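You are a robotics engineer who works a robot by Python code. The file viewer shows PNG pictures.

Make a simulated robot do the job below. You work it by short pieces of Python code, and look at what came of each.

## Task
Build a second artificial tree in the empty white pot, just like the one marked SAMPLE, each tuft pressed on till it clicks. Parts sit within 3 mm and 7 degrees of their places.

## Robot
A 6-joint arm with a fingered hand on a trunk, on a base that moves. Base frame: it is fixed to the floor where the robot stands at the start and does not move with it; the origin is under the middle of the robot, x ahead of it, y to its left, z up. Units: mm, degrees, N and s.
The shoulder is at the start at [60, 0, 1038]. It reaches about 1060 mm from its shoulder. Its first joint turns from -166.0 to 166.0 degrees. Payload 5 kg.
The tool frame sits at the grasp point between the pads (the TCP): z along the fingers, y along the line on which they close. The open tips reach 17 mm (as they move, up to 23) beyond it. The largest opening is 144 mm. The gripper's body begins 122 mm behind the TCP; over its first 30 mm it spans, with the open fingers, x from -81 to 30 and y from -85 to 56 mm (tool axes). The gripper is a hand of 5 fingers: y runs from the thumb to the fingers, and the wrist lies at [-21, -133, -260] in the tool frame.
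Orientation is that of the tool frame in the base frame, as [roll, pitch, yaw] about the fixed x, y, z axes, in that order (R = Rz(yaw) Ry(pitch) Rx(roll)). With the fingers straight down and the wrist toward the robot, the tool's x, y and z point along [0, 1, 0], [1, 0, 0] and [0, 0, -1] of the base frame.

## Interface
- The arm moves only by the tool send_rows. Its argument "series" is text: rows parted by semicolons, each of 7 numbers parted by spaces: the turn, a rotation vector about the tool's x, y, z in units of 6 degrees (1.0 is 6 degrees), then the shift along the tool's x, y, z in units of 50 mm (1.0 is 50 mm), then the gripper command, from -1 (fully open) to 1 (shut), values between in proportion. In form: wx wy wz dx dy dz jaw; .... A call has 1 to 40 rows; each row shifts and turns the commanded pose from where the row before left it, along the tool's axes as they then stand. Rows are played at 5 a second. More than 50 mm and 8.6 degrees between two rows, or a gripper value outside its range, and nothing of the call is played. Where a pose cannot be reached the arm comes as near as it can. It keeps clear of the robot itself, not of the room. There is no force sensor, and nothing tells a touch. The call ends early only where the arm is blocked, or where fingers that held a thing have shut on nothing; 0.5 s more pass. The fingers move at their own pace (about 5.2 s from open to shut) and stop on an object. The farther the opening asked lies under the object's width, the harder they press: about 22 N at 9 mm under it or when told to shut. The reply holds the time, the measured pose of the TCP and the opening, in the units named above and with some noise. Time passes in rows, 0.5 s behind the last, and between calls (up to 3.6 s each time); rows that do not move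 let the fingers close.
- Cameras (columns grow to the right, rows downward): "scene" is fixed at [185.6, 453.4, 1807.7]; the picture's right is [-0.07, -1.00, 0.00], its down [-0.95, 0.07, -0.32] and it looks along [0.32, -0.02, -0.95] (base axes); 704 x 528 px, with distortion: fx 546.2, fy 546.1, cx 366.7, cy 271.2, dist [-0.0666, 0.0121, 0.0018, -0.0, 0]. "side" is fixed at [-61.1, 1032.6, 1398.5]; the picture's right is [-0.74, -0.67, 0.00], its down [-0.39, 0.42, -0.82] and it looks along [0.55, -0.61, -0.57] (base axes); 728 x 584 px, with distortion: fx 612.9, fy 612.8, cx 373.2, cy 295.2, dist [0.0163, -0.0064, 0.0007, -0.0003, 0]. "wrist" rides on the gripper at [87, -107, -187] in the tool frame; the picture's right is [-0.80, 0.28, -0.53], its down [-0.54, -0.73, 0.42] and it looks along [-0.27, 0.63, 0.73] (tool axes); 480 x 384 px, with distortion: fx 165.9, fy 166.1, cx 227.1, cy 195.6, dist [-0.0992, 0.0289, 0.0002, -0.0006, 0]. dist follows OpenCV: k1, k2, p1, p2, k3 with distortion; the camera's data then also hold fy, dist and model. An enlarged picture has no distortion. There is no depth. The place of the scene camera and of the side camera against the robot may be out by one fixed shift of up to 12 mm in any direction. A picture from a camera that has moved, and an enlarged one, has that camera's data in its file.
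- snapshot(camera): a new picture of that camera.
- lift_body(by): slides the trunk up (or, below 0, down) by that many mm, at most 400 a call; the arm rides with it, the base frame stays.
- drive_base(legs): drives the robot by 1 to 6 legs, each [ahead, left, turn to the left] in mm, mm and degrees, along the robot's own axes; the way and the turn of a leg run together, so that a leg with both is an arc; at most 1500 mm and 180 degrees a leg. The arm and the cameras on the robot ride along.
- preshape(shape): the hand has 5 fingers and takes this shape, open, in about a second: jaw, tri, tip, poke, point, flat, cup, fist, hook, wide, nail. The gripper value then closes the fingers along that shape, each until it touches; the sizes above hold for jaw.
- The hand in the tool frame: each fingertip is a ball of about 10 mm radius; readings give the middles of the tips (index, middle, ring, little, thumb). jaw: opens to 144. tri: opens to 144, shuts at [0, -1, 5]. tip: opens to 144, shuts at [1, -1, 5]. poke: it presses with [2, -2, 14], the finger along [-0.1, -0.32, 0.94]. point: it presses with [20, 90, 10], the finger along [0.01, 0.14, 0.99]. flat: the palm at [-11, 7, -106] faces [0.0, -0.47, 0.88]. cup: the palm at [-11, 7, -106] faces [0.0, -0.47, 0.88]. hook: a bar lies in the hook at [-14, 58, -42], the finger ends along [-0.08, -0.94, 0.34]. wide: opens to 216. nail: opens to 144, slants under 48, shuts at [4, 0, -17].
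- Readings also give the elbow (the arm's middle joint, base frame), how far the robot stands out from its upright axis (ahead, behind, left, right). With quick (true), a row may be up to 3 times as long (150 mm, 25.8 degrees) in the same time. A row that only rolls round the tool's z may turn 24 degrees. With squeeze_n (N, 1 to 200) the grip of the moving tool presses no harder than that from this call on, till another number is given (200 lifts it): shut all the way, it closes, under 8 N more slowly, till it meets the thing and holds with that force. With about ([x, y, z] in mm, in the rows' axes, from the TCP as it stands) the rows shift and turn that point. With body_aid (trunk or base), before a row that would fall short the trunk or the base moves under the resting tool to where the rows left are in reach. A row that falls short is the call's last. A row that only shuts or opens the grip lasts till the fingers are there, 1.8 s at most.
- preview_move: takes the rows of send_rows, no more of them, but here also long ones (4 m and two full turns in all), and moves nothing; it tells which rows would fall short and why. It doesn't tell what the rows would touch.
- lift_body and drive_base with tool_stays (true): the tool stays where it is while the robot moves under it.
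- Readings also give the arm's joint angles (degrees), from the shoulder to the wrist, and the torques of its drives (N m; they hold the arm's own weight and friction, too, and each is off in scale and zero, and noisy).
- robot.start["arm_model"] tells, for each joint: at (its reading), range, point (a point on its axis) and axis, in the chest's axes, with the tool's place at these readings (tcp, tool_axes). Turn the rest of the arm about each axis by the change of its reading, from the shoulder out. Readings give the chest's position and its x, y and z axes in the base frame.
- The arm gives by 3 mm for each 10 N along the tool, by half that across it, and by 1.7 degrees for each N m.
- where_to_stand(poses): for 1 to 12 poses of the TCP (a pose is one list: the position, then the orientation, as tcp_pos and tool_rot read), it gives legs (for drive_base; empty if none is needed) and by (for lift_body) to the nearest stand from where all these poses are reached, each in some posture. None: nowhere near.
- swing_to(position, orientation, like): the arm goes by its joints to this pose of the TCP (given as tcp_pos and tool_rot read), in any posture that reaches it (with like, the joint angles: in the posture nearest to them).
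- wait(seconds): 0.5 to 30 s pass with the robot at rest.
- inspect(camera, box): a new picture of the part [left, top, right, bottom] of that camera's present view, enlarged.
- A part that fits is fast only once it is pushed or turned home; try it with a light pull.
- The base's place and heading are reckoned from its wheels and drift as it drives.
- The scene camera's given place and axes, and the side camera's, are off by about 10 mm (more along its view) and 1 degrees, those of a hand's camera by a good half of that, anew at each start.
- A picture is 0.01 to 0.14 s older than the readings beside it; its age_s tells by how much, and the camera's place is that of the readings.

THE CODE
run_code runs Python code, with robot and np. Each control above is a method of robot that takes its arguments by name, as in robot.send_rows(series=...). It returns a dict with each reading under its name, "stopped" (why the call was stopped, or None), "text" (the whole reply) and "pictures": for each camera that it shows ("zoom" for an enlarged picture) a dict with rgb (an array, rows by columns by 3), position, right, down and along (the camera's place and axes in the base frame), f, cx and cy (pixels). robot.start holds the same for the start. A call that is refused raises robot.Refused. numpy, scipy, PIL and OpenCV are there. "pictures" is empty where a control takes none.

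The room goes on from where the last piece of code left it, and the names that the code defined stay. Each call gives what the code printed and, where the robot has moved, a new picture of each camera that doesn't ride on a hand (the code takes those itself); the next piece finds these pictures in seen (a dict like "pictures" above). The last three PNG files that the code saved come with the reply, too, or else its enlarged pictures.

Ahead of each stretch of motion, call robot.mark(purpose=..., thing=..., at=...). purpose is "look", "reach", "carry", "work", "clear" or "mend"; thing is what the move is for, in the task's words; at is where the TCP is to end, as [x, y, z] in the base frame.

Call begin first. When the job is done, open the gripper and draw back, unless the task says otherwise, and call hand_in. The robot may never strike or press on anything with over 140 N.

Request:
begin()

```text
The code runs in /workdir/runs/start0.
time: 0.0
tcp_pos: [63.4, 535.0, 985.8]
tool_rot: [-180.0, 0.1, 90.1]
opening: 143.9
shape: jaw
fingertips: [[8.4, 81.4, 5.4], [-15.8, 82.0, 6.4], [-39.0, 83.2, 0.4], [-60.7, 80.3, -26.2], [0.0, -83.0, 1.9]]
joint angles: [-104.1, 15.8, 0.0, 96.6, -65.4, 96.2, 85.5]
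joint torques: [-0.51, -24.35, 0.76, -14.18, -2.73, -0.14, 0.28]
elbow: [28.1, 131.6, 1369.1]
trunk travel left (down, up): [-447.0, 143.0]
robot x, y, heading: [-0.8, -1.7, -0.4]
stands out: [319.0, 319.0, 640.0, 319.0]
chest position: [-0.5, 2.1, 1038.1]
chest axes: [[1.0, 0.0, 0.0006], [0.0, 1.0, -0.0019], [-0.0006, 0.0019, 1.0]]
at 0 s; pictures: scene, side
```

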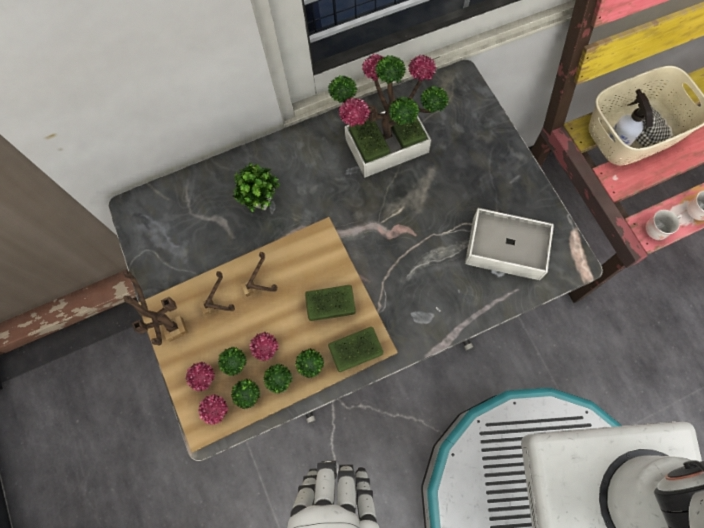

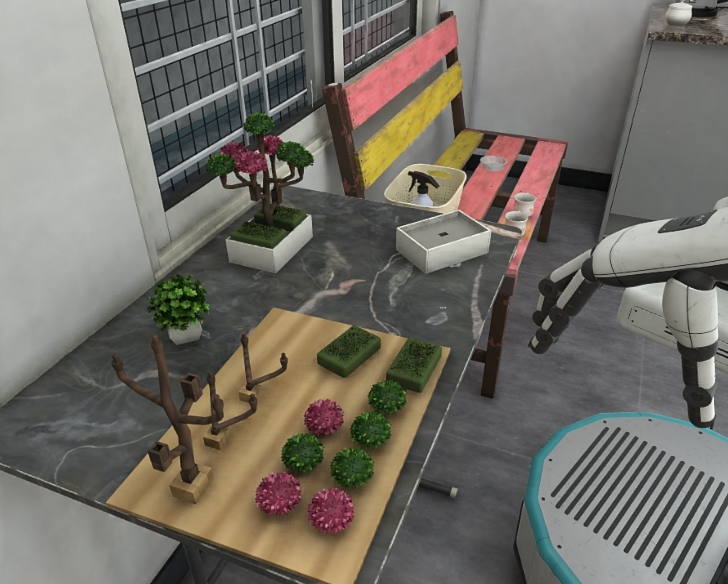

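```python
print(robot.start.keys())
print(robot.start['arm_model'])
for k,v in robot.start['pictures'].items():
    print(k,{a:b for a,b in v.items() if a!='rgb'})
from PIL import Image
import cv2
def zoom(cam,box,name):
    r=robot.inspect(camera=cam,box=box)
    p=r['pictures']['zoom']
    Image.fromarray(p['rgb']).save(name+'.png')
    print(name,p['rgb'].shape,{a:b for a,b in p.items() if a!='rgb'})
    return p
Z={}
Z['s_sample']=zoom('scene',[315,40,465,190],'s_sample')
Z['d_sample']=zoom('side',[180,105,350,280],'d_sample')
Z['d_parts']=zoom('side',[95,320,305,515],'d_parts')
```

```text
dict_keys(['stopped', 'text', 'time', 'tcp_pos', 'tool_rot', 'opening', 'shape', 'fingertips', 'joint angles', 'joint torques', 'elbow', 'trunk travel left (down, up)', 'robot x, y, heading', 'stands out', 'chest position', 'chest axes', 'pictures', 'arm_model'])
{'at': [-104.15, 15.79, 0.0, 96.65, -65.45, 96.19, 85.49], 'range': [[-164.0, 164.0], [-84.0, 118.0], [0.0, 0.0], [2.0, 147.0], [-164.0, 164.0], [-164.0, 164.0], [-172.0, 172.0]], 'point': [[60.5, -1.6, -171.4], [60.6, -1.9, 0.2], [53.6, 25.9, 102.4], [28.1, 127.3, 330.2], [-5.2, 259.5, 316.5], [-68.3, 509.7, 210.6], [-26.2, 509.9, 154.7]], 'axis': [[-0.0006, 0.0019, -1.0], [-0.9697, -0.2444, 0.0001], [0.0, 0.0, 0.0], [-0.9697, -0.2444, 0.0001], [-0.2262, 0.897, -0.3798], [-0.389, 0.0706, -0.9185], [0.6013, 0.002, -0.799]], 'slides': [False, False, False, False, False, False, False], 'tcp': [64.8, 531.7, -49.7], 'tool_axes': [[0.0001, 1.0, 0.0026], [1.0, -0.0001, -0.0007], [-0.0007, 0.0026, -1.0]]}
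scene {'position': array([ 185.6,  453.4, 1807.7]), 'right': array([-0.0707, -0.9975,  0.    ]), 'down': array([-0.9456,  0.0671, -0.3183]), 'along': array([ 0.3175, -0.0225, -0.948 ]), 'f': 546.2, 'cx': 366.7, 'cy': 271.2, 'fy': 546.1, 'dist': array([-0.0666,  0.0121,  0.0018, -0.    ,  0.    ]), 'model': 'radial', 'age_s': 0.105}
wrist {'position': array([ -43.5,  623.6, 1171.5]), 'right': array([ 0.2831, -0.7958,  0.5352]), 'down': array([-0.7254, -0.5428, -0.4233]), 'along': array([ 0.6274, -0.2684, -0.731 ]), 'f': 165.9, 'cx': 227.1, 'cy': 195.6, 'fy': 166.1, 'dist': array([-0.0992,  0.0289,  0.0002, -0.0006,  0.    ]), 'model': 'radial', 'age_s': 0.032}
side {'position': array([ -61.1, 1032.6, 1398.5]), 'right': array([-0.7404, -0.6722,  0.    ]), 'down': array([-0.385 ,  0.424 , -0.8197]), 'along': array([ 0.551 , -0.6069, -0.5727]), 'f': 612.9, 'cx': 373.2, 'cy': 295.2, 'fy': 612.8, 'dist': array([ 0.0163, -0.0064,  0.0007, -0.0003,  0.    ]), 'model': 'radial', 'age_s': 0.076}
s_sample (525, 704, 3) {'position': array([ 185.6,  453.4, 1807.7]), 'right': array([-0.0707, -0.9975,  0.    ]), 'down': array([-0.9456,  0.0671, -0.3183]), 'along': array([ 0.3175, -0.0225, -0.948 ]), 'f': 1864.9, 'cx': 270.9, 'cy': 802.6, 'age_s': 0.105}
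d_sample (581, 728, 3) {'position': array([ -61.1, 1032.6, 1398.5]), 'right': array([-0.7404, -0.6722,  0.    ]), 'down': array([-0.385 ,  0.424 , -0.8197]), 'along': array([ 0.551 , -0.6069, -0.5727]), 'f': 2036.9, 'cx': 722.9, 'cy': 631.5, 'age_s': 0.076}
d_parts (581, 728, 3) {'position': array([ -61.1, 1032.6, 1398.5]), 'right': array([-0.7404, -0.6722,  0.    ]), 'down': array([-0.385 ,  0.424 , -0.8197]), 'along': array([ 0.551 , -0.6069, -0.5727]), 'f': 1831.1, 'cx': 879.6, 'cy': -73.7, 'age_s': 0.076}
at 0 s; pictures: s_sample.png, d_sample.png, d_parts.png
```

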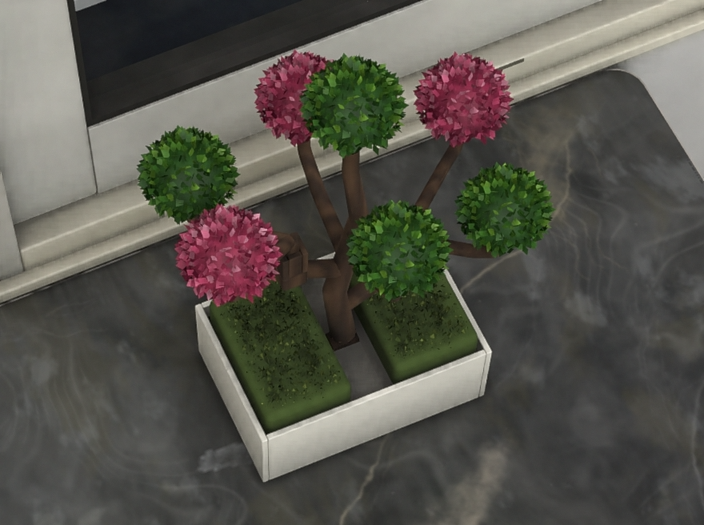

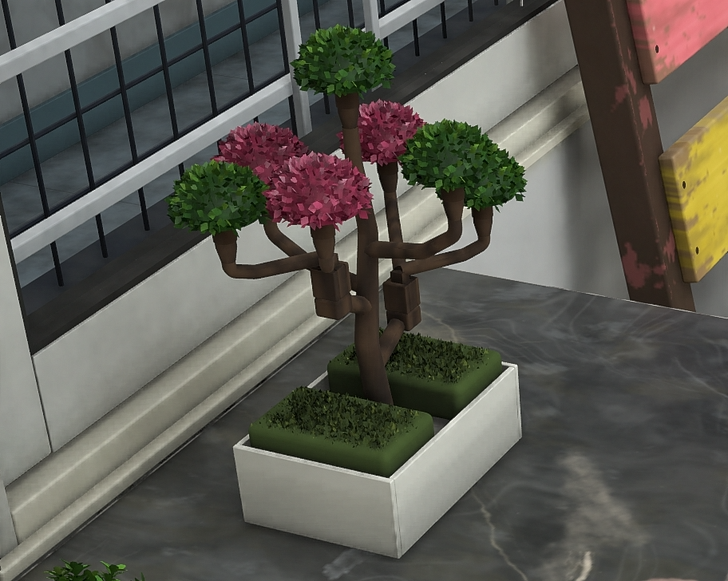

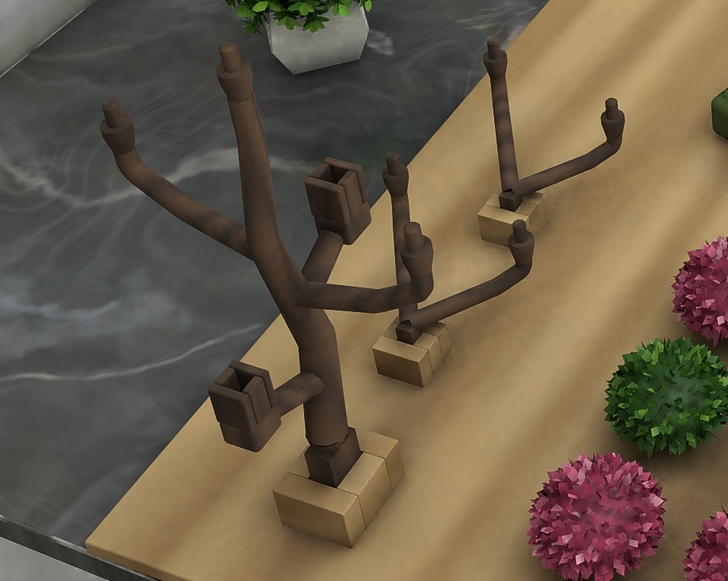

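```python
Z['s_trunk']=zoom('scene',[105,275,222,363],'s_trunk')
Z['s_br']=zoom('scene',[180,240,297,328],'s_br')
Z['s_pot']=zoom('scene',[452,200,569,288],'s_pot')
```

```text
s_trunk (525, 704, 3) {'position': array([ 185.6,  453.4, 1807.7]), 'right': array([-0.0707, -0.9975,  0.    ]), 'down': array([-0.9456,  0.0671, -0.3183]), 'along': array([ 0.3175, -0.0225, -0.948 ]), 'f': 3186.6, 'cx': 1552.1, 'cy': -19.6, 'age_s': 0.105}
s_br (525, 704, 3) {'position': array([ 185.6,  453.4, 1807.7]), 'right': array([-0.0707, -0.9975,  0.    ]), 'down': array([-0.9456,  0.0671, -0.3183]), 'along': array([ 0.3175, -0.0225, -0.948 ]), 'f': 3232.2, 'cx': 1115.3, 'cy': 186.6, 'age_s': 0.105}
s_pot (525, 704, 3) {'position': array([ 185.6,  453.4, 1807.7]), 'right': array([-0.0707, -0.9975,  0.    ]), 'down': array([-0.9456,  0.0671, -0.3183]), 'along': array([ 0.3175, -0.0225, -0.948 ]), 'f': 3222.7, 'cx': -503.3, 'cy': 425.4, 'age_s': 0.105}
at 0 s; pictures: s_trunk.png, s_br.png, s_pot.png
```

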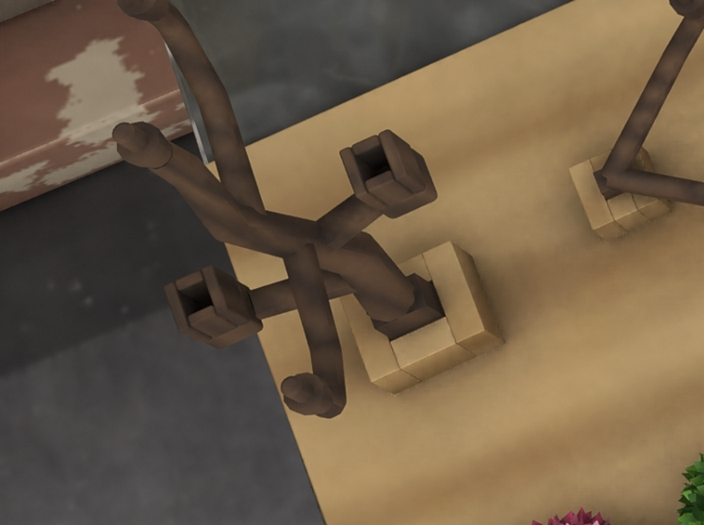

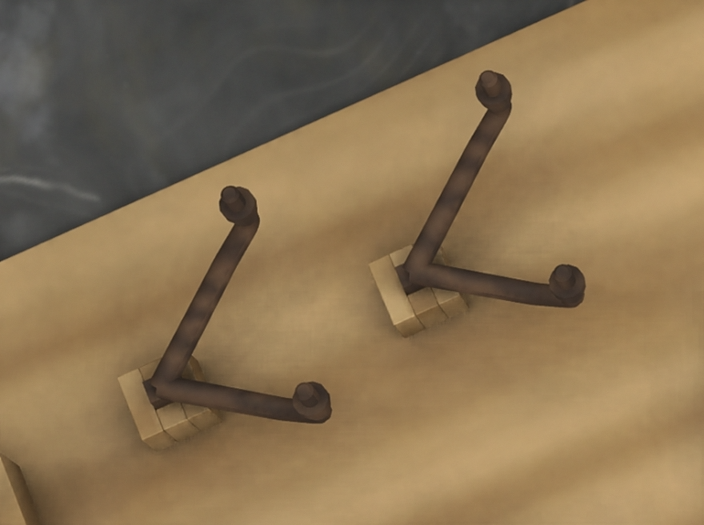

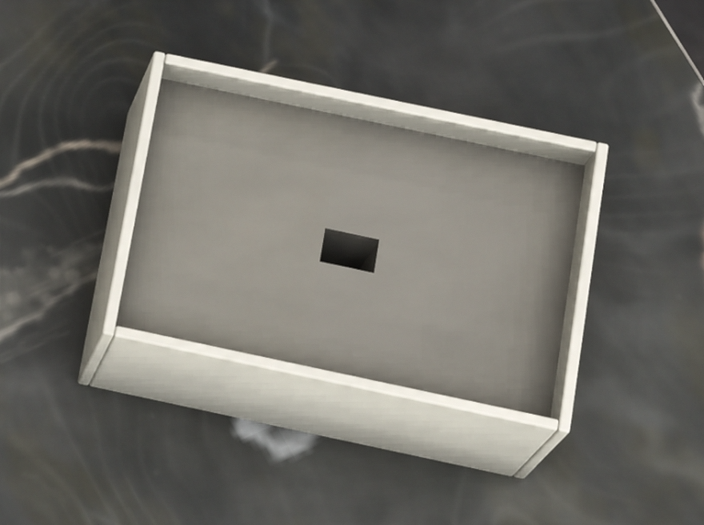

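```python
Z['s_tufts']=zoom('scene',[175,320,335,435],'s_tufts')
Z['s_moss']=zoom('scene',[285,280,410,378],'s_moss')
Z['d_pot']=zoom('side',[382,193,503,290],'d_pot')
```

```text
s_tufts (525, 704, 3) {'position': array([ 185.6,  453.4, 1807.7]), 'right': array([-0.0707, -0.9975,  0.    ]), 'down': array([-0.9456,  0.0671, -0.3183]), 'along': array([ 0.3175, -0.0225, -0.948 ]), 'f': 2366.7, 'cx': 841.3, 'cy': -202.5, 'age_s': 0.105}
s_moss (525, 704, 3) {'position': array([ 185.6,  453.4, 1807.7]), 'right': array([-0.0707, -0.9975,  0.    ]), 'down': array([-0.9456,  0.0671, -0.3183]), 'along': array([ 0.3175, -0.0225, -0.948 ]), 'f': 2915.4, 'cx': 454.8, 'cy': -46.9, 'age_s': 0.105}
d_pot (581, 728, 3) {'position': array([ -61.1, 1032.6, 1398.5]), 'right': array([-0.7404, -0.6722,  0.    ]), 'down': array([-0.385 ,  0.424 , -0.8197]), 'along': array([ 0.551 , -0.6069, -0.5727]), 'f': 3673.0, 'cx': -51.3, 'cy': 612.3, 'age_s': 0.076}
at 0 s; pictures: s_tufts.png, s_moss.png, d_pot.png
```

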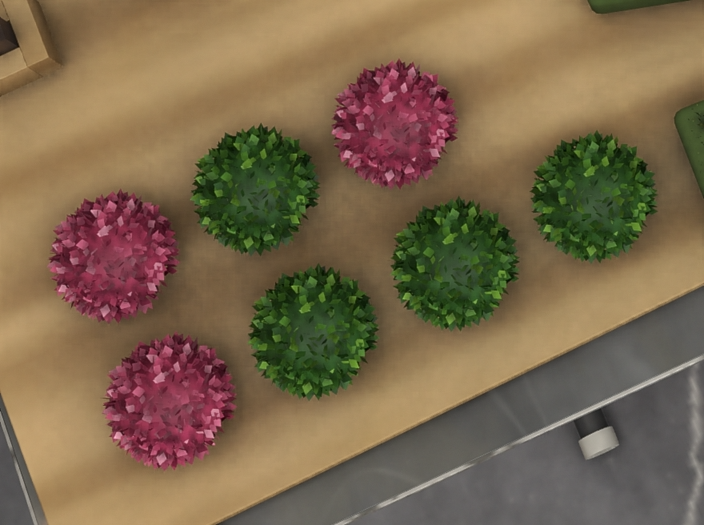

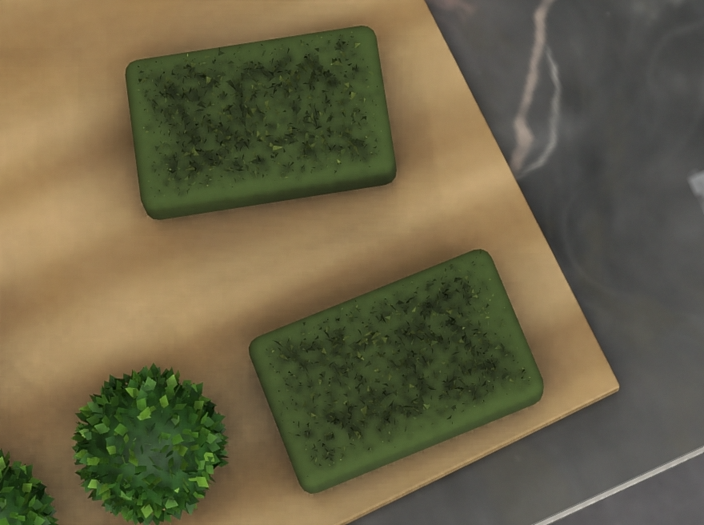

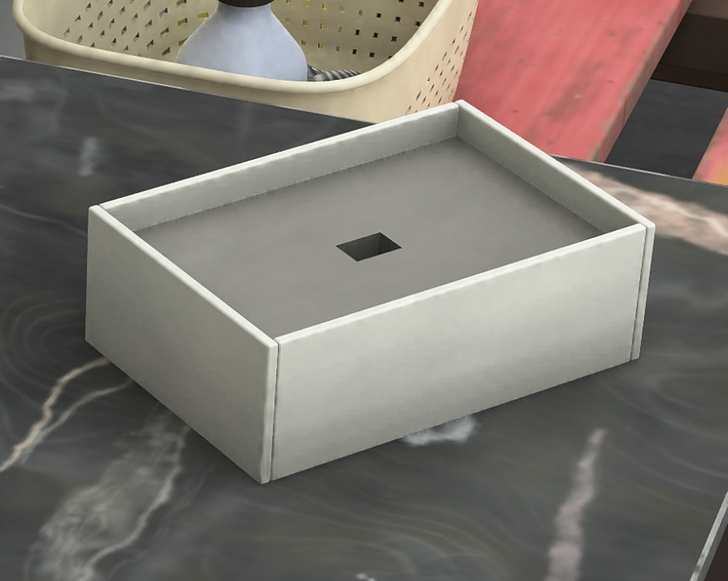

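```python
Z['d_tufts']=zoom('side',[235,370,425,545],'d_tufts')
Z['d_moss']=zoom('side',[310,310,450,410],'d_moss')
r=robot.snapshot(camera='wrist')
p=r['pictures']['wrist']
Image.fromarray(p['rgb']).resize((960,768),Image.LANCZOS).save('w.png')
print(r['text'])
```

```text
d_tufts (581, 728, 3) {'position': array([ -61.1, 1032.6, 1398.5]), 'right': array([-0.7404, -0.6722,  0.    ]), 'down': array([-0.385 ,  0.424 , -0.8197]), 'along': array([ 0.551 , -0.6069, -0.5727]), 'f': 2043.6, 'cx': 507.6, 'cy': -249.2, 'age_s': 0.076}
d_moss (581, 728, 3) {'position': array([ -61.1, 1032.6, 1398.5]), 'right': array([-0.7404, -0.6722,  0.    ]), 'down': array([-0.385 ,  0.424 , -0.8197]), 'along': array([ 0.551 , -0.6069, -0.5727]), 'f': 3186.4, 'cx': 328.5, 'cy': -46.0, 'age_s': 0.076}
taken
at 0 s; pictures: d_tufts.png, d_moss.png, w.png
```

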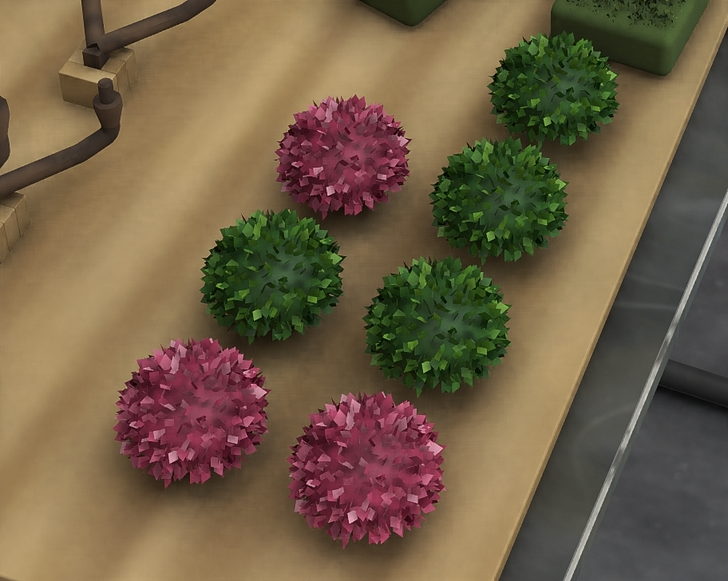

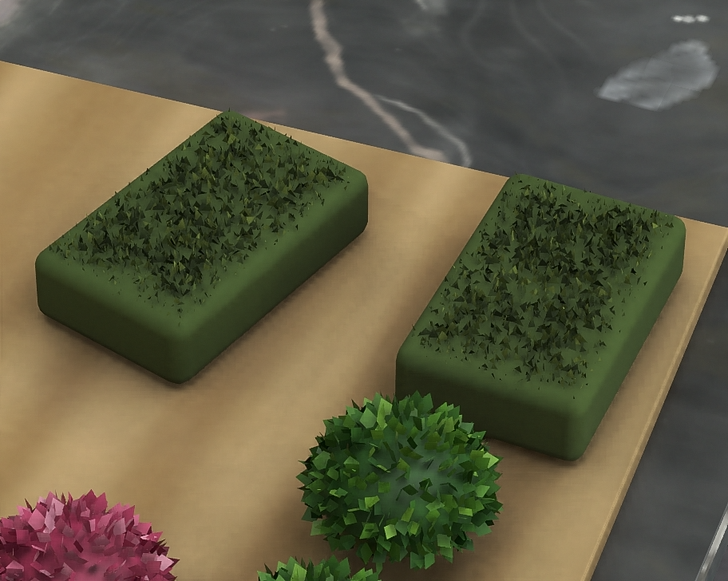

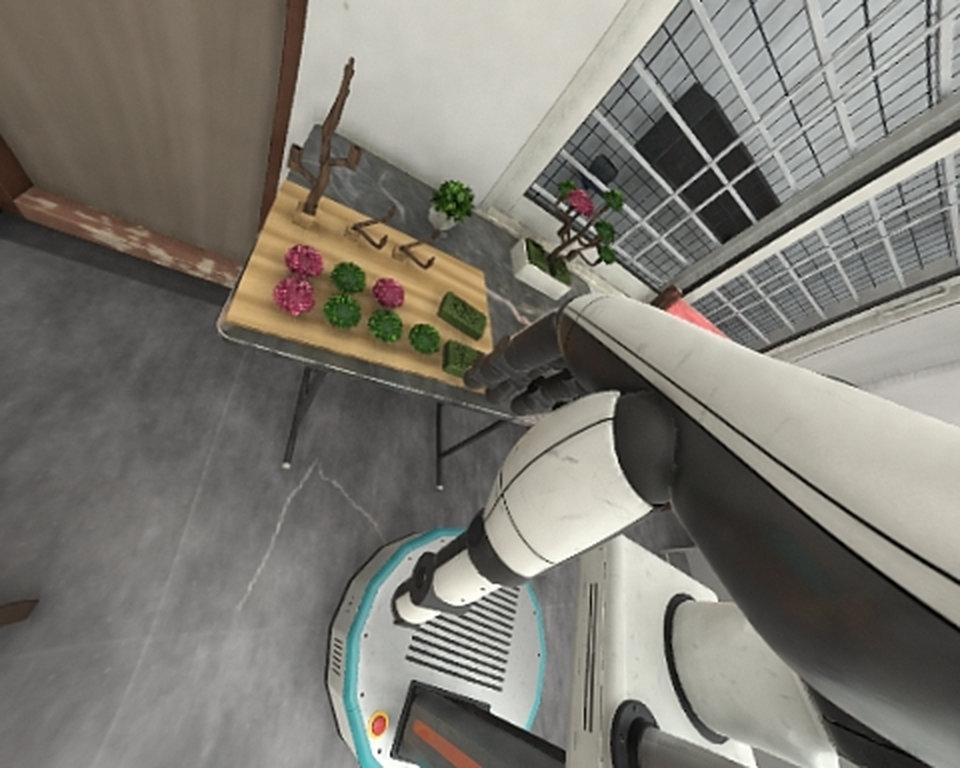

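```python
from scipy.spatial.transform import Rotation as Rot
from scipy.optimize import least_squares
from PIL import ImageDraw
np.set_printoptions(precision=2,suppress=True,linewidth=160)
def zoom(cam,box,name,save=True):
    r=robot.inspect(camera=cam,box=[int(round(b)) for b in box])
    p=r['pictures']['zoom']; p['cam']=cam
    if save: Image.fromarray(p['rgb']).save(name+'.png')
    Z[name]=p
    return p
for k in Z: Z[k]['cam']='scene' if k[0]=='s' else 'side'
def orth(M):
    u,s,v=np.linalg.svd(M); return u@v
CAM0={c:(np.array(robot.start['pictures'][c]['position'],float),orth(np.array([robot.start['pictures'][c][a] for a in('right','down','along')]))) for c in('scene','side')}
CAM={c:(CAM0[c][0].copy(),CAM0[c][1].copy()) for c in CAM0}
def nrm(name,uv):
    p=Z[name]; return np.array([(uv[0]-p['cx'])/p['f'],(uv[1]-p['cy'])/p['f']])
def ray(name,uv,C=None):
    C=C or CAM
    pos,R=C[Z[name]['cam']]; d=R.T@np.append(nrm(name,uv),1); return pos,d/np.linalg.norm(d)
def proj(name,P,C=None):
    C=C or CAM
    p=Z[name]; pos,R=C[p['cam']]; q=(np.asarray(P,float)-pos)@R.T
    return np.stack([p['cx']+p['f']*q[...,0]/q[...,2],p['cy']+p['f']*q[...,1]/q[...,2]],-1)
def tri(*obs,C=None):
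    A=np.zeros((3,3));b=np.zeros(3);rs=[]
    for n,uv in obs:
        o,d=ray(n,uv,C);M=np.eye(3)-np.outer(d,d);A+=M;b+=M@o;rs.append((o,M))
    P=np.linalg.solve(A,b)
    return P,max(np.linalg.norm(M@(P-o)) for o,M in rs)
def onz(name,uv,z,C=None):
    o,d=ray(name,uv,C); return o+d*(z-o[2])/d[2]
def crops(items,out,half=30,sc=6,cols=4):
    tiles=[]
    for it in items:
        n,uv=it[0],it[1]
        im=Image.fromarray(Z[n]['rgb']); u,v=int(round(uv[0])),int(round(uv[1]))
        t=im.crop((u-half,v-half,u+half,v+half)).resize((2*half*sc,2*half*sc),Image.BICUBIC)
        a=np.array(t).astype(float); a=255*(a/max(a.max(),1))**0.7; t=Image.fromarray(a.astype(np.uint8))
        d=ImageDraw.Draw(t)
        for q in [uv]+list(it[2] if len(it)>2 else []):
            x=(q[0]-(u-half)+.5)*sc;y=(q[1]-(v-half)+.5)*sc
            d.line([x-5,y,x+5,y],fill=(0,255,255));d.line([x,y-5,x,y+5],fill=(0,255,255))
        st=10 if half<=45 else 20
        for g in range((u-half)//st*st+st,u+half,st):
            x=(g-(u-half)+.5)*sc; d.line([x,0,x,6],fill=(255,255,0)); d.text((x-8,7),str(g),fill=(255,255,0))
        for g in range((v-half)//st*st+st,v+half,st):
            y=(g-(v-half)+.5)*sc; d.line([0,y,6,y],fill=(255,255,0)); d.text((8,y-5),str(g),fill=(255,255,0))
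        d.text((40,2*half*sc-14),n,fill=(255,0,0))
        tiles.append(t)
    w=2*half*sc; rows=(len(tiles)+cols-1)//cols
    o=Image.new('RGB',(w*min(cols,len(tiles)),w*rows))
    for i,t in enumerate(tiles): o.paste(t,((i%cols)*w,(i//cols)*w))
    o.save(out+'.png')
pairs={
'potA':(('s_pot',(155,52)),('d_pot',(89,207))),
'potB':(('s_pot',(608,146)),('d_pot',(460,100))),
'potC':(('s_pot',(570,432)),('d_pot',(655,225))),
'potD':(('s_pot',(103,334)),('d_pot',(269,346))),
'potDb':(('s_pot',(79,382)),('d_pot',(264,484))),
'potCb':(('s_pot',(524,478)),('d_pot',(639,357))),
'hA':(('s_pot',(325,228)),('d_pot',(335,246))),
'hB':(('s_pot',(379,239)),('d_pot',(381,232))),
'hC':(('s_pot',(374,273)),('d_pot',(402,247))),
'hD':(('s_pot',(320,261)),('d_pot',(357,262))),
'ttop':(('s_trunk',(123,133)),('d_parts',(229,47))),
'tnear':(('s_trunk',(292,387)),('d_parts',(413,227))),
'b1far':(('s_br',(230,194)),('d_parts',(393,157))),
'b1near':(('s_br',(306,393)),('d_parts',(520,224))),
'b2far':(('s_br',(489,79)),('d_parts',(493,42))),
'b2near':(('s_br',(564,274)),('d_parts',(611,101))),
'smpD':(('s_sample',(265,437)),('d_sample',(393,482))),
'smpC':(('s_sample',(491,351)),('d_sample',(517,364))),
'smpA':(('s_sample',(196,306)),('d_sample',(234,447))),
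}
for k,v in pairs.items(): print(k,*tri(*v))
```

```text
potA [638.61 194.52 803.33] 1.9729829615318024
potB [593.01  46.07 802.91] 2.2242140239534396
potC [492.27  76.55 802.64] 2.932975019660092
potD [537.73 225.56 803.18] 2.174196629653466
potDb [538.62 223.94 750.32] 2.9159273260059613
potCb [492.63  75.91 750.99] 3.0954461708169156
hA [574.43 142.47 791.05] 2.518997912054553
hB [568.75 124.78 791.35] 2.8182861405367934
hC [556.81 128.59 791.53] 2.5389160944945073
hD [562.65 145.89 790.8 ] 2.5809865540635872
ttop [442.23 814.49 997.35] 1.181929231464281
tnear [385.11 790.86 931.54] 0.3254436750561047
b1far [533.   713.79 823.8 ] 0.3246107998996221
b1near [469.57 692.64 807.33] 0.052605471757007465
b2far [565.92 630.18 825.03] 0.12989278361434248
b2near [502.71 609.27 809.46] 0.1407430050806866
smpD [756.32 415.61 800.62] 1.49170429178763
smpC [804.82 272.57 804.  ] 1.00601725164642
smpA [852.56 453.22 801.81] 0.271990888720077
at 0 s; pictures: none, as the robot has not moved
```

```python
zoom('side',[515,230,728,440],'d_hand0')
zoom('scene',[275,440,392,528],'s_hand0')
p=zoom('wrist',[160,140,360,330],'w_hand0')
print({a:b for a,b in p.items() if a!='rgb'})
def Rrpy(rpy): return Rot.from_euler('xyz',rpy,degrees=True).as_matrix()
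s=robot.start
Rt=Rrpy(s['tool_rot']); T=np.array(s['tcp_pos'])
tips=np.array(s['fingertips'])@Rt.T+T
print(tips)
print(proj('d_hand0',tips)); print(proj('s_hand0',tips))
```

```text
{'position': array([ -43.5,  623.6, 1171.5]), 'right': array([ 0.28, -0.8 ,  0.54]), 'down': array([-0.73, -0.54, -0.42]), 'along': array([ 0.63, -0.27, -0.73]), 'f': 309.2, 'cx': 171.3, 'cy': 110.6, 'age_s': 0.032, 'cam': 'wrist'}
[[ 144.79  543.53  980.39]
 [ 145.43  519.33  979.43]
 [ 146.67  496.14  985.47]
 [ 143.81  474.49 1012.11]
 [ -19.6   534.85  983.9 ]]
[[158.12 327.17]
 [187.64 298.91]
 [216.27 258.62]
 [261.22 183.53]
 [614.88 521.26]]
[[ 189.66  283.4 ]
 [ 289.2   272.79]
 [ 382.63  261.48]
 [ 469.99  273.75]
 [ 251.76 1062.  ]]
at 0 s; pictures: d_hand0.png, s_hand0.png, w_hand0.png
```

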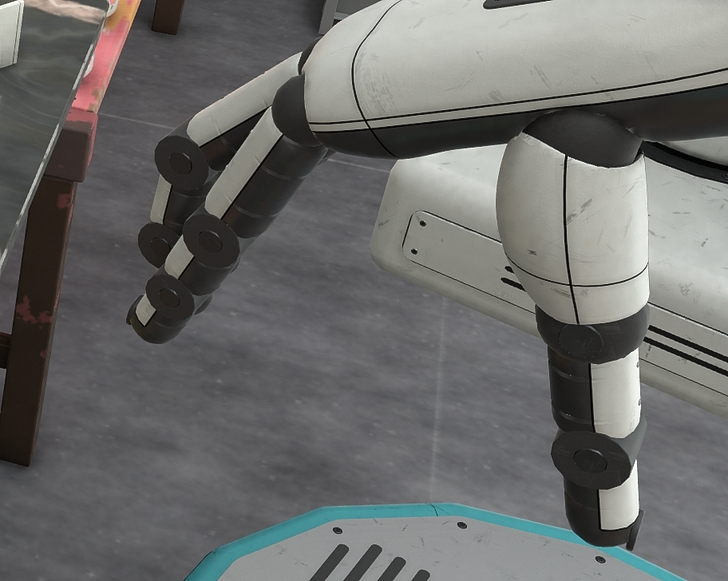

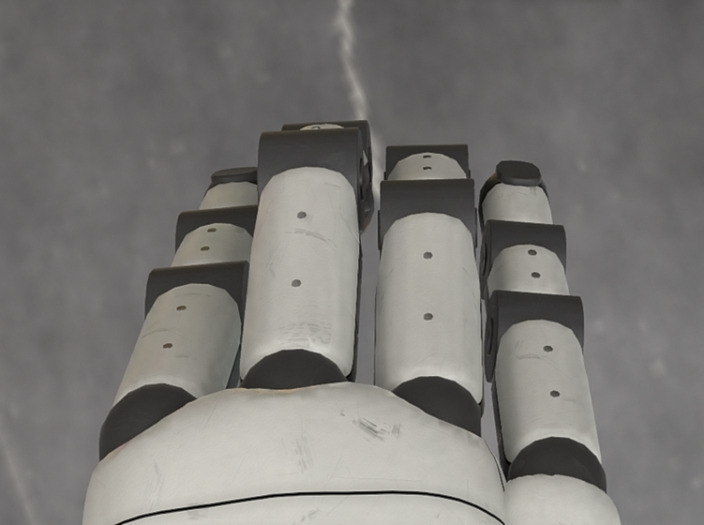

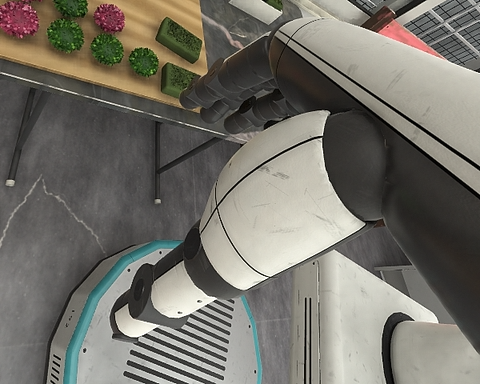

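```python
K0={c:robot.start['pictures'][c] for c in ('scene','side','wrist')}
def fullpx(cam,P,pose=None):
    pos,R=pose or CAM[cam]; k=K0[cam]
    q=(np.asarray(P,float)-pos)@R.T
    uv,_=cv2.projectPoints(q.reshape(-1,1,3),np.zeros(3),np.zeros(3),np.array([[k['f'],0,k['cx']],[0,k['fy'],k['cy']],[0,0,1]]),np.array(k['dist'],float))
    return uv.reshape(-1,2)[0]
def zat(cam,P,name,mag=6,save=True):
    u,v=fullpx(cam,P); h,w=K0[cam]['rgb'].shape[:2]
    bw,bh=w/mag/2,h/mag/2
    u=min(max(u,bw),w-bw); v=min(max(v,bh),h-bh)
    return zoom(cam,[u-bw,v-bh,u+bw,v+bh],name,save)
def show(name,out=None,sc=2,pts=(),lines=(),gamma=0.8,box=None):
    a=Z[name]['rgb']; im=Image.fromarray((255*(a/255.)**gamma).astype(np.uint8))
    x0,y0=0,0
    if box is not None:
        box=[int(b) for b in box]; im=im.crop(box); x0,y0=box[:2]
    w,h=im.size
    im=im.resize((int(w*sc),int(h*sc)),Image.BICUBIC); d=ImageDraw.Draw(im)
    f=lambda q:((q[0]-x0+.5)*sc-.5,(q[1]-y0+.5)*sc-.5)
    st=50 if w>300 else (20 if w>110 else 10)
    for g in range(x0//st*st+st,x0+w,st):
        x=f((g,0))[0]; d.line([x,0,x,6],fill=(255,255,0)); d.text((x-8,7),str(g),fill=(255,255,0))
    for g in range(y0//st*st+st,y0+h,st):
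        y=f((0,g))[1]; d.line([0,y,6,y],fill=(255,255,0)); d.text((8,y-5),str(g),fill=(255,255,0))
    for q in pts:
        if len(q)==3: q=proj(name,q)
        x,y=f(q); d.line([x-4,y,x+4,y],fill=(0,255,255));d.line([x,y-4,x,y+4],fill=(0,255,255))
    for L in lines:
        L=np.asarray(L,float)
        if L.shape[1]==3: L=proj(name,L)
        d.line([f(q) for q in L],fill=(255,60,60))
    if out!=False: im.save((out or name)+'.png')
    return im
zat('scene',[828,365,800],'s_smp_pot',save=False); show('s_smp_pot')
zat('side',[828,365,800],'d_smp_pot',save=False); show('d_smp_pot')
zat('side',[828,365,960],'d_smp_top',5,save=False); show('d_smp_top')
```

```text
at 0 s; pictures: s_smp_pot.png, d_smp_pot.png, d_smp_top.png
```

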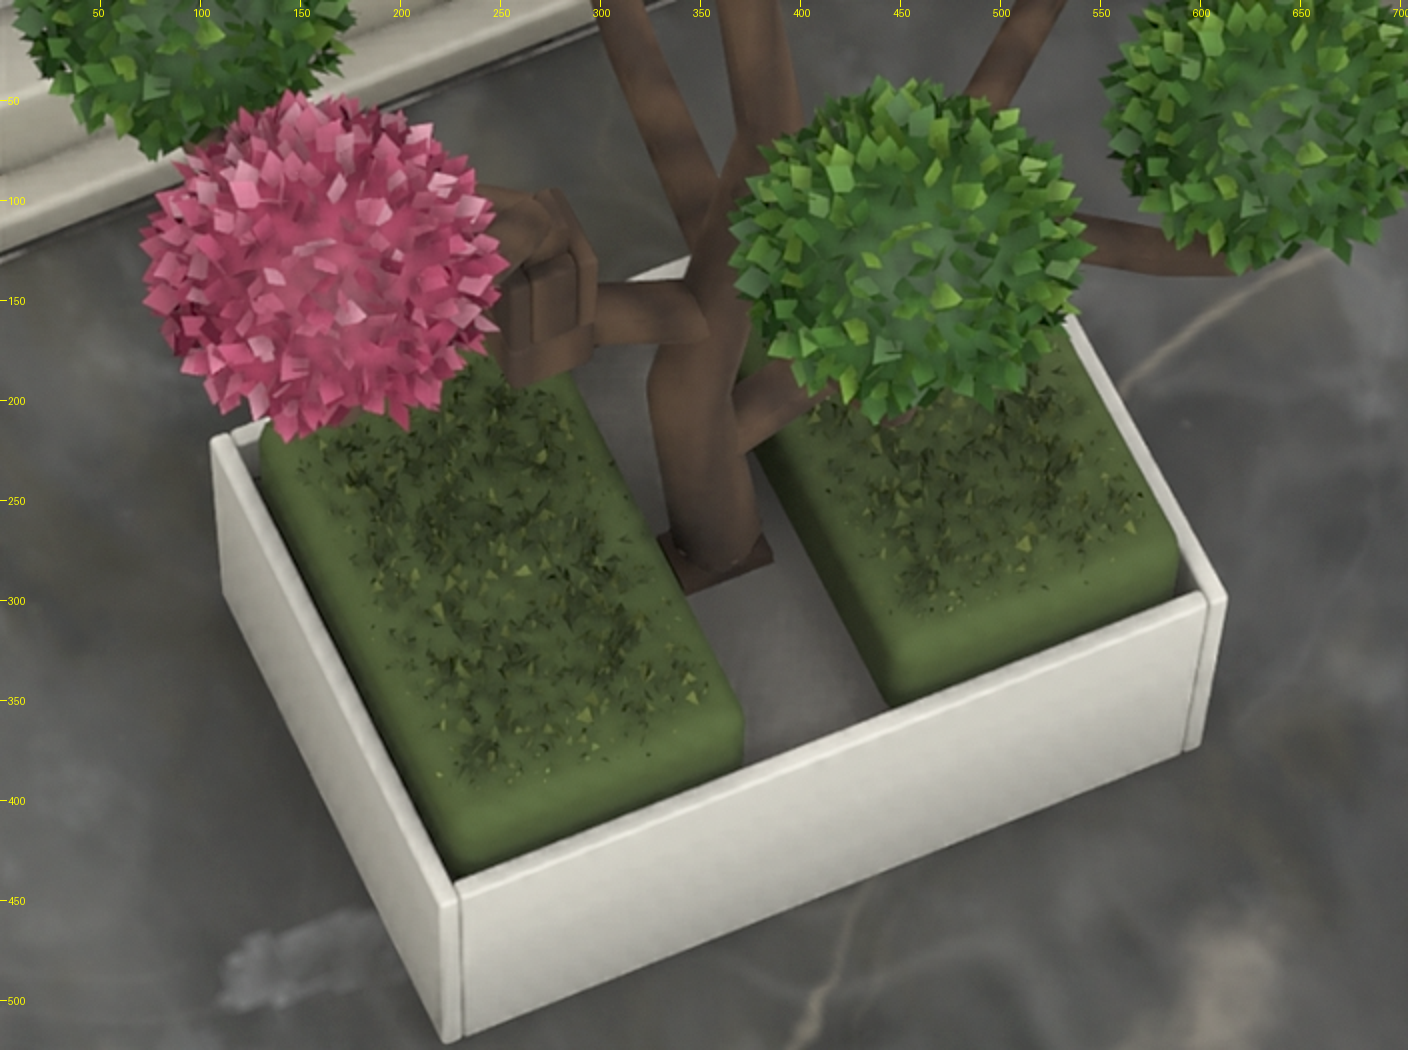

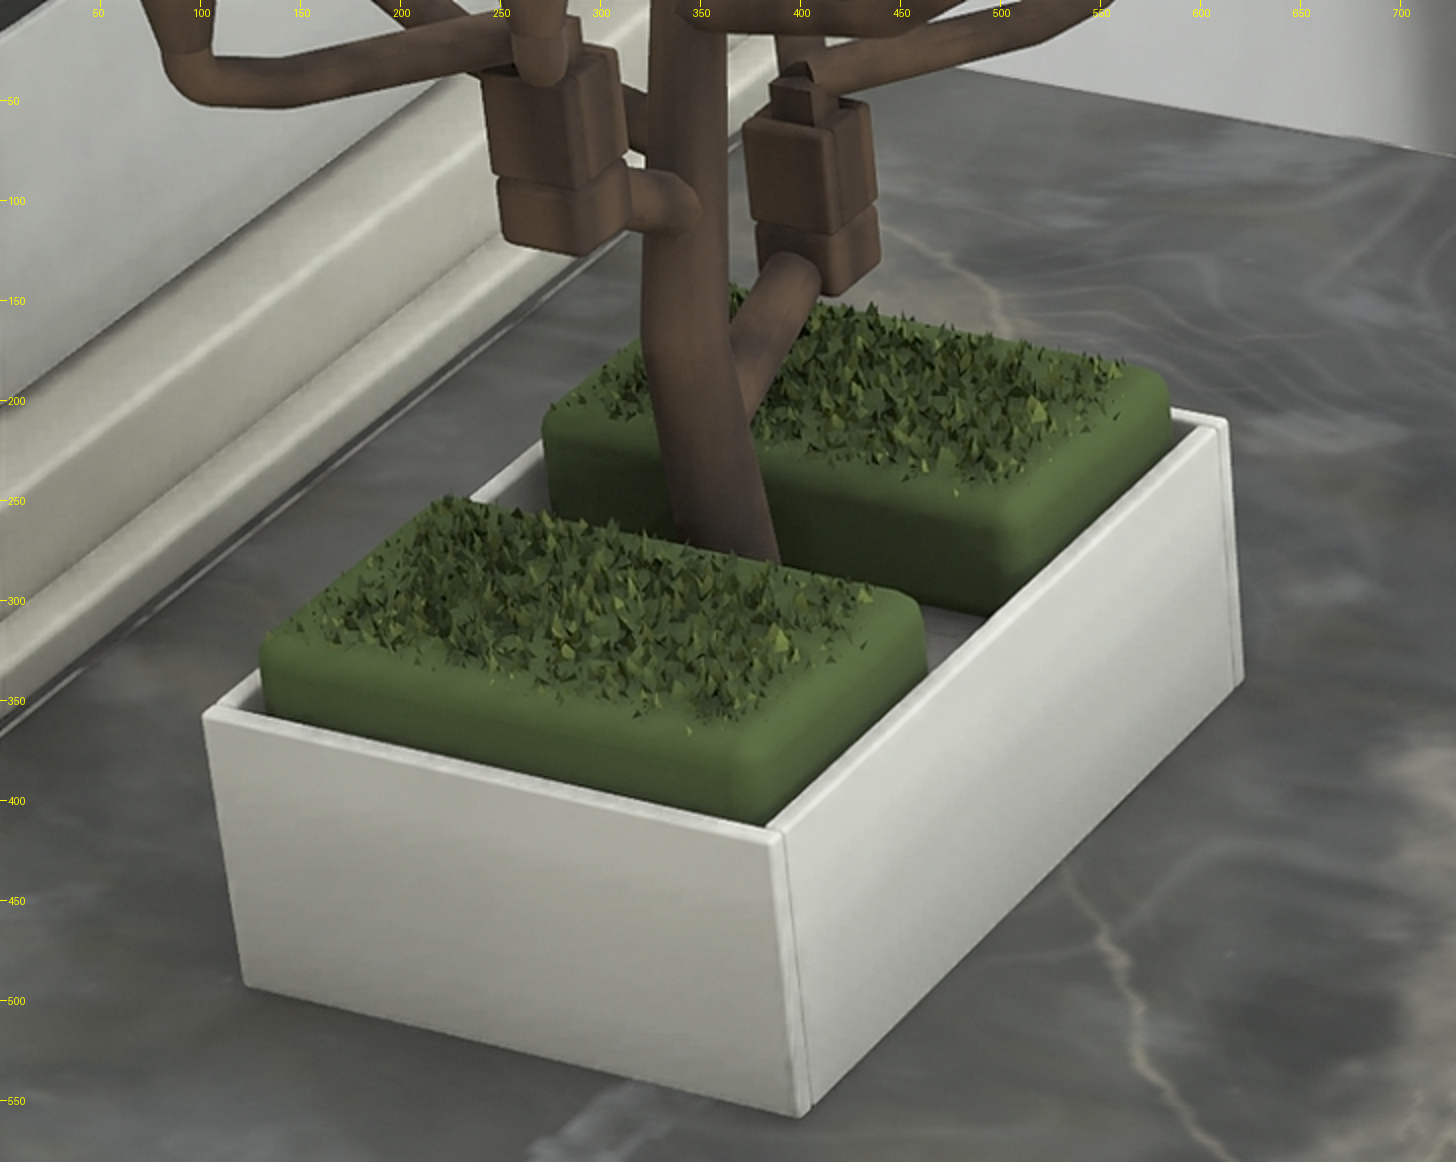

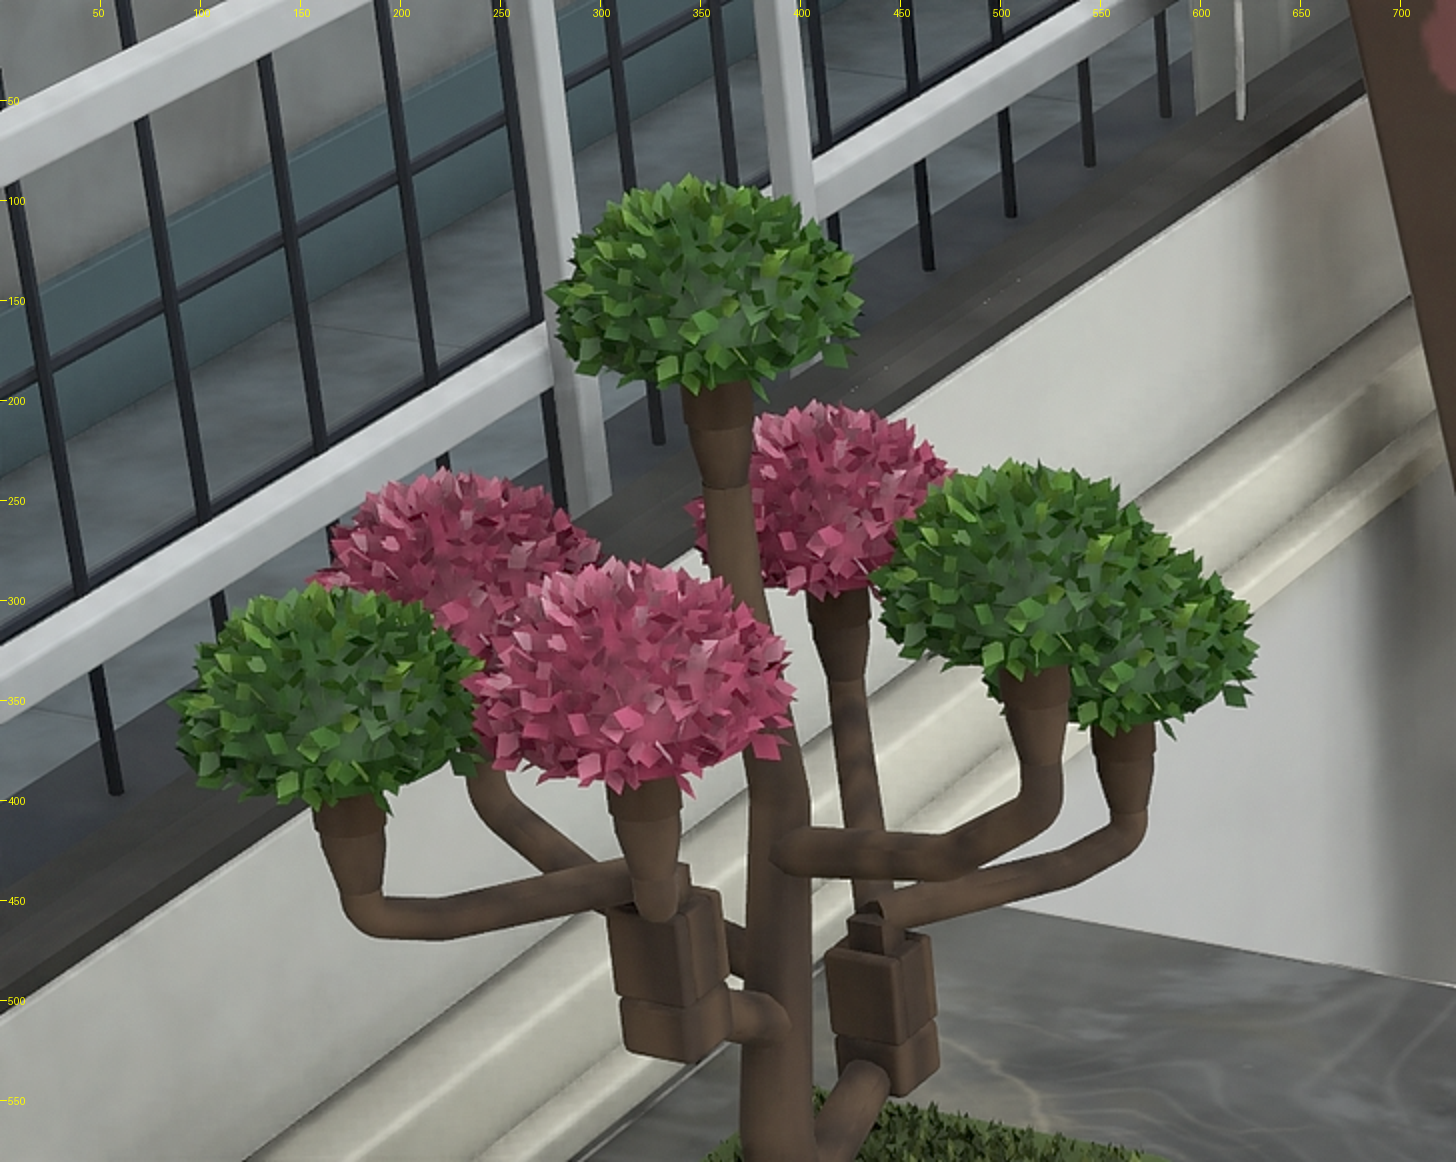

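```python
zat('side',[445,810,800],'d_trunk_lo',save=False); show('d_trunk_lo',gamma=0.65)
zat('side',[445,810,940],'d_trunk_hi',5,save=False); show('d_trunk_hi',gamma=0.65)
zat('side',[515,680,790],'d_br',4.5,save=False); show('d_br',gamma=0.65)
```

```text
at 0 s; pictures: d_trunk_lo.png, d_trunk_hi.png, d_br.png
```

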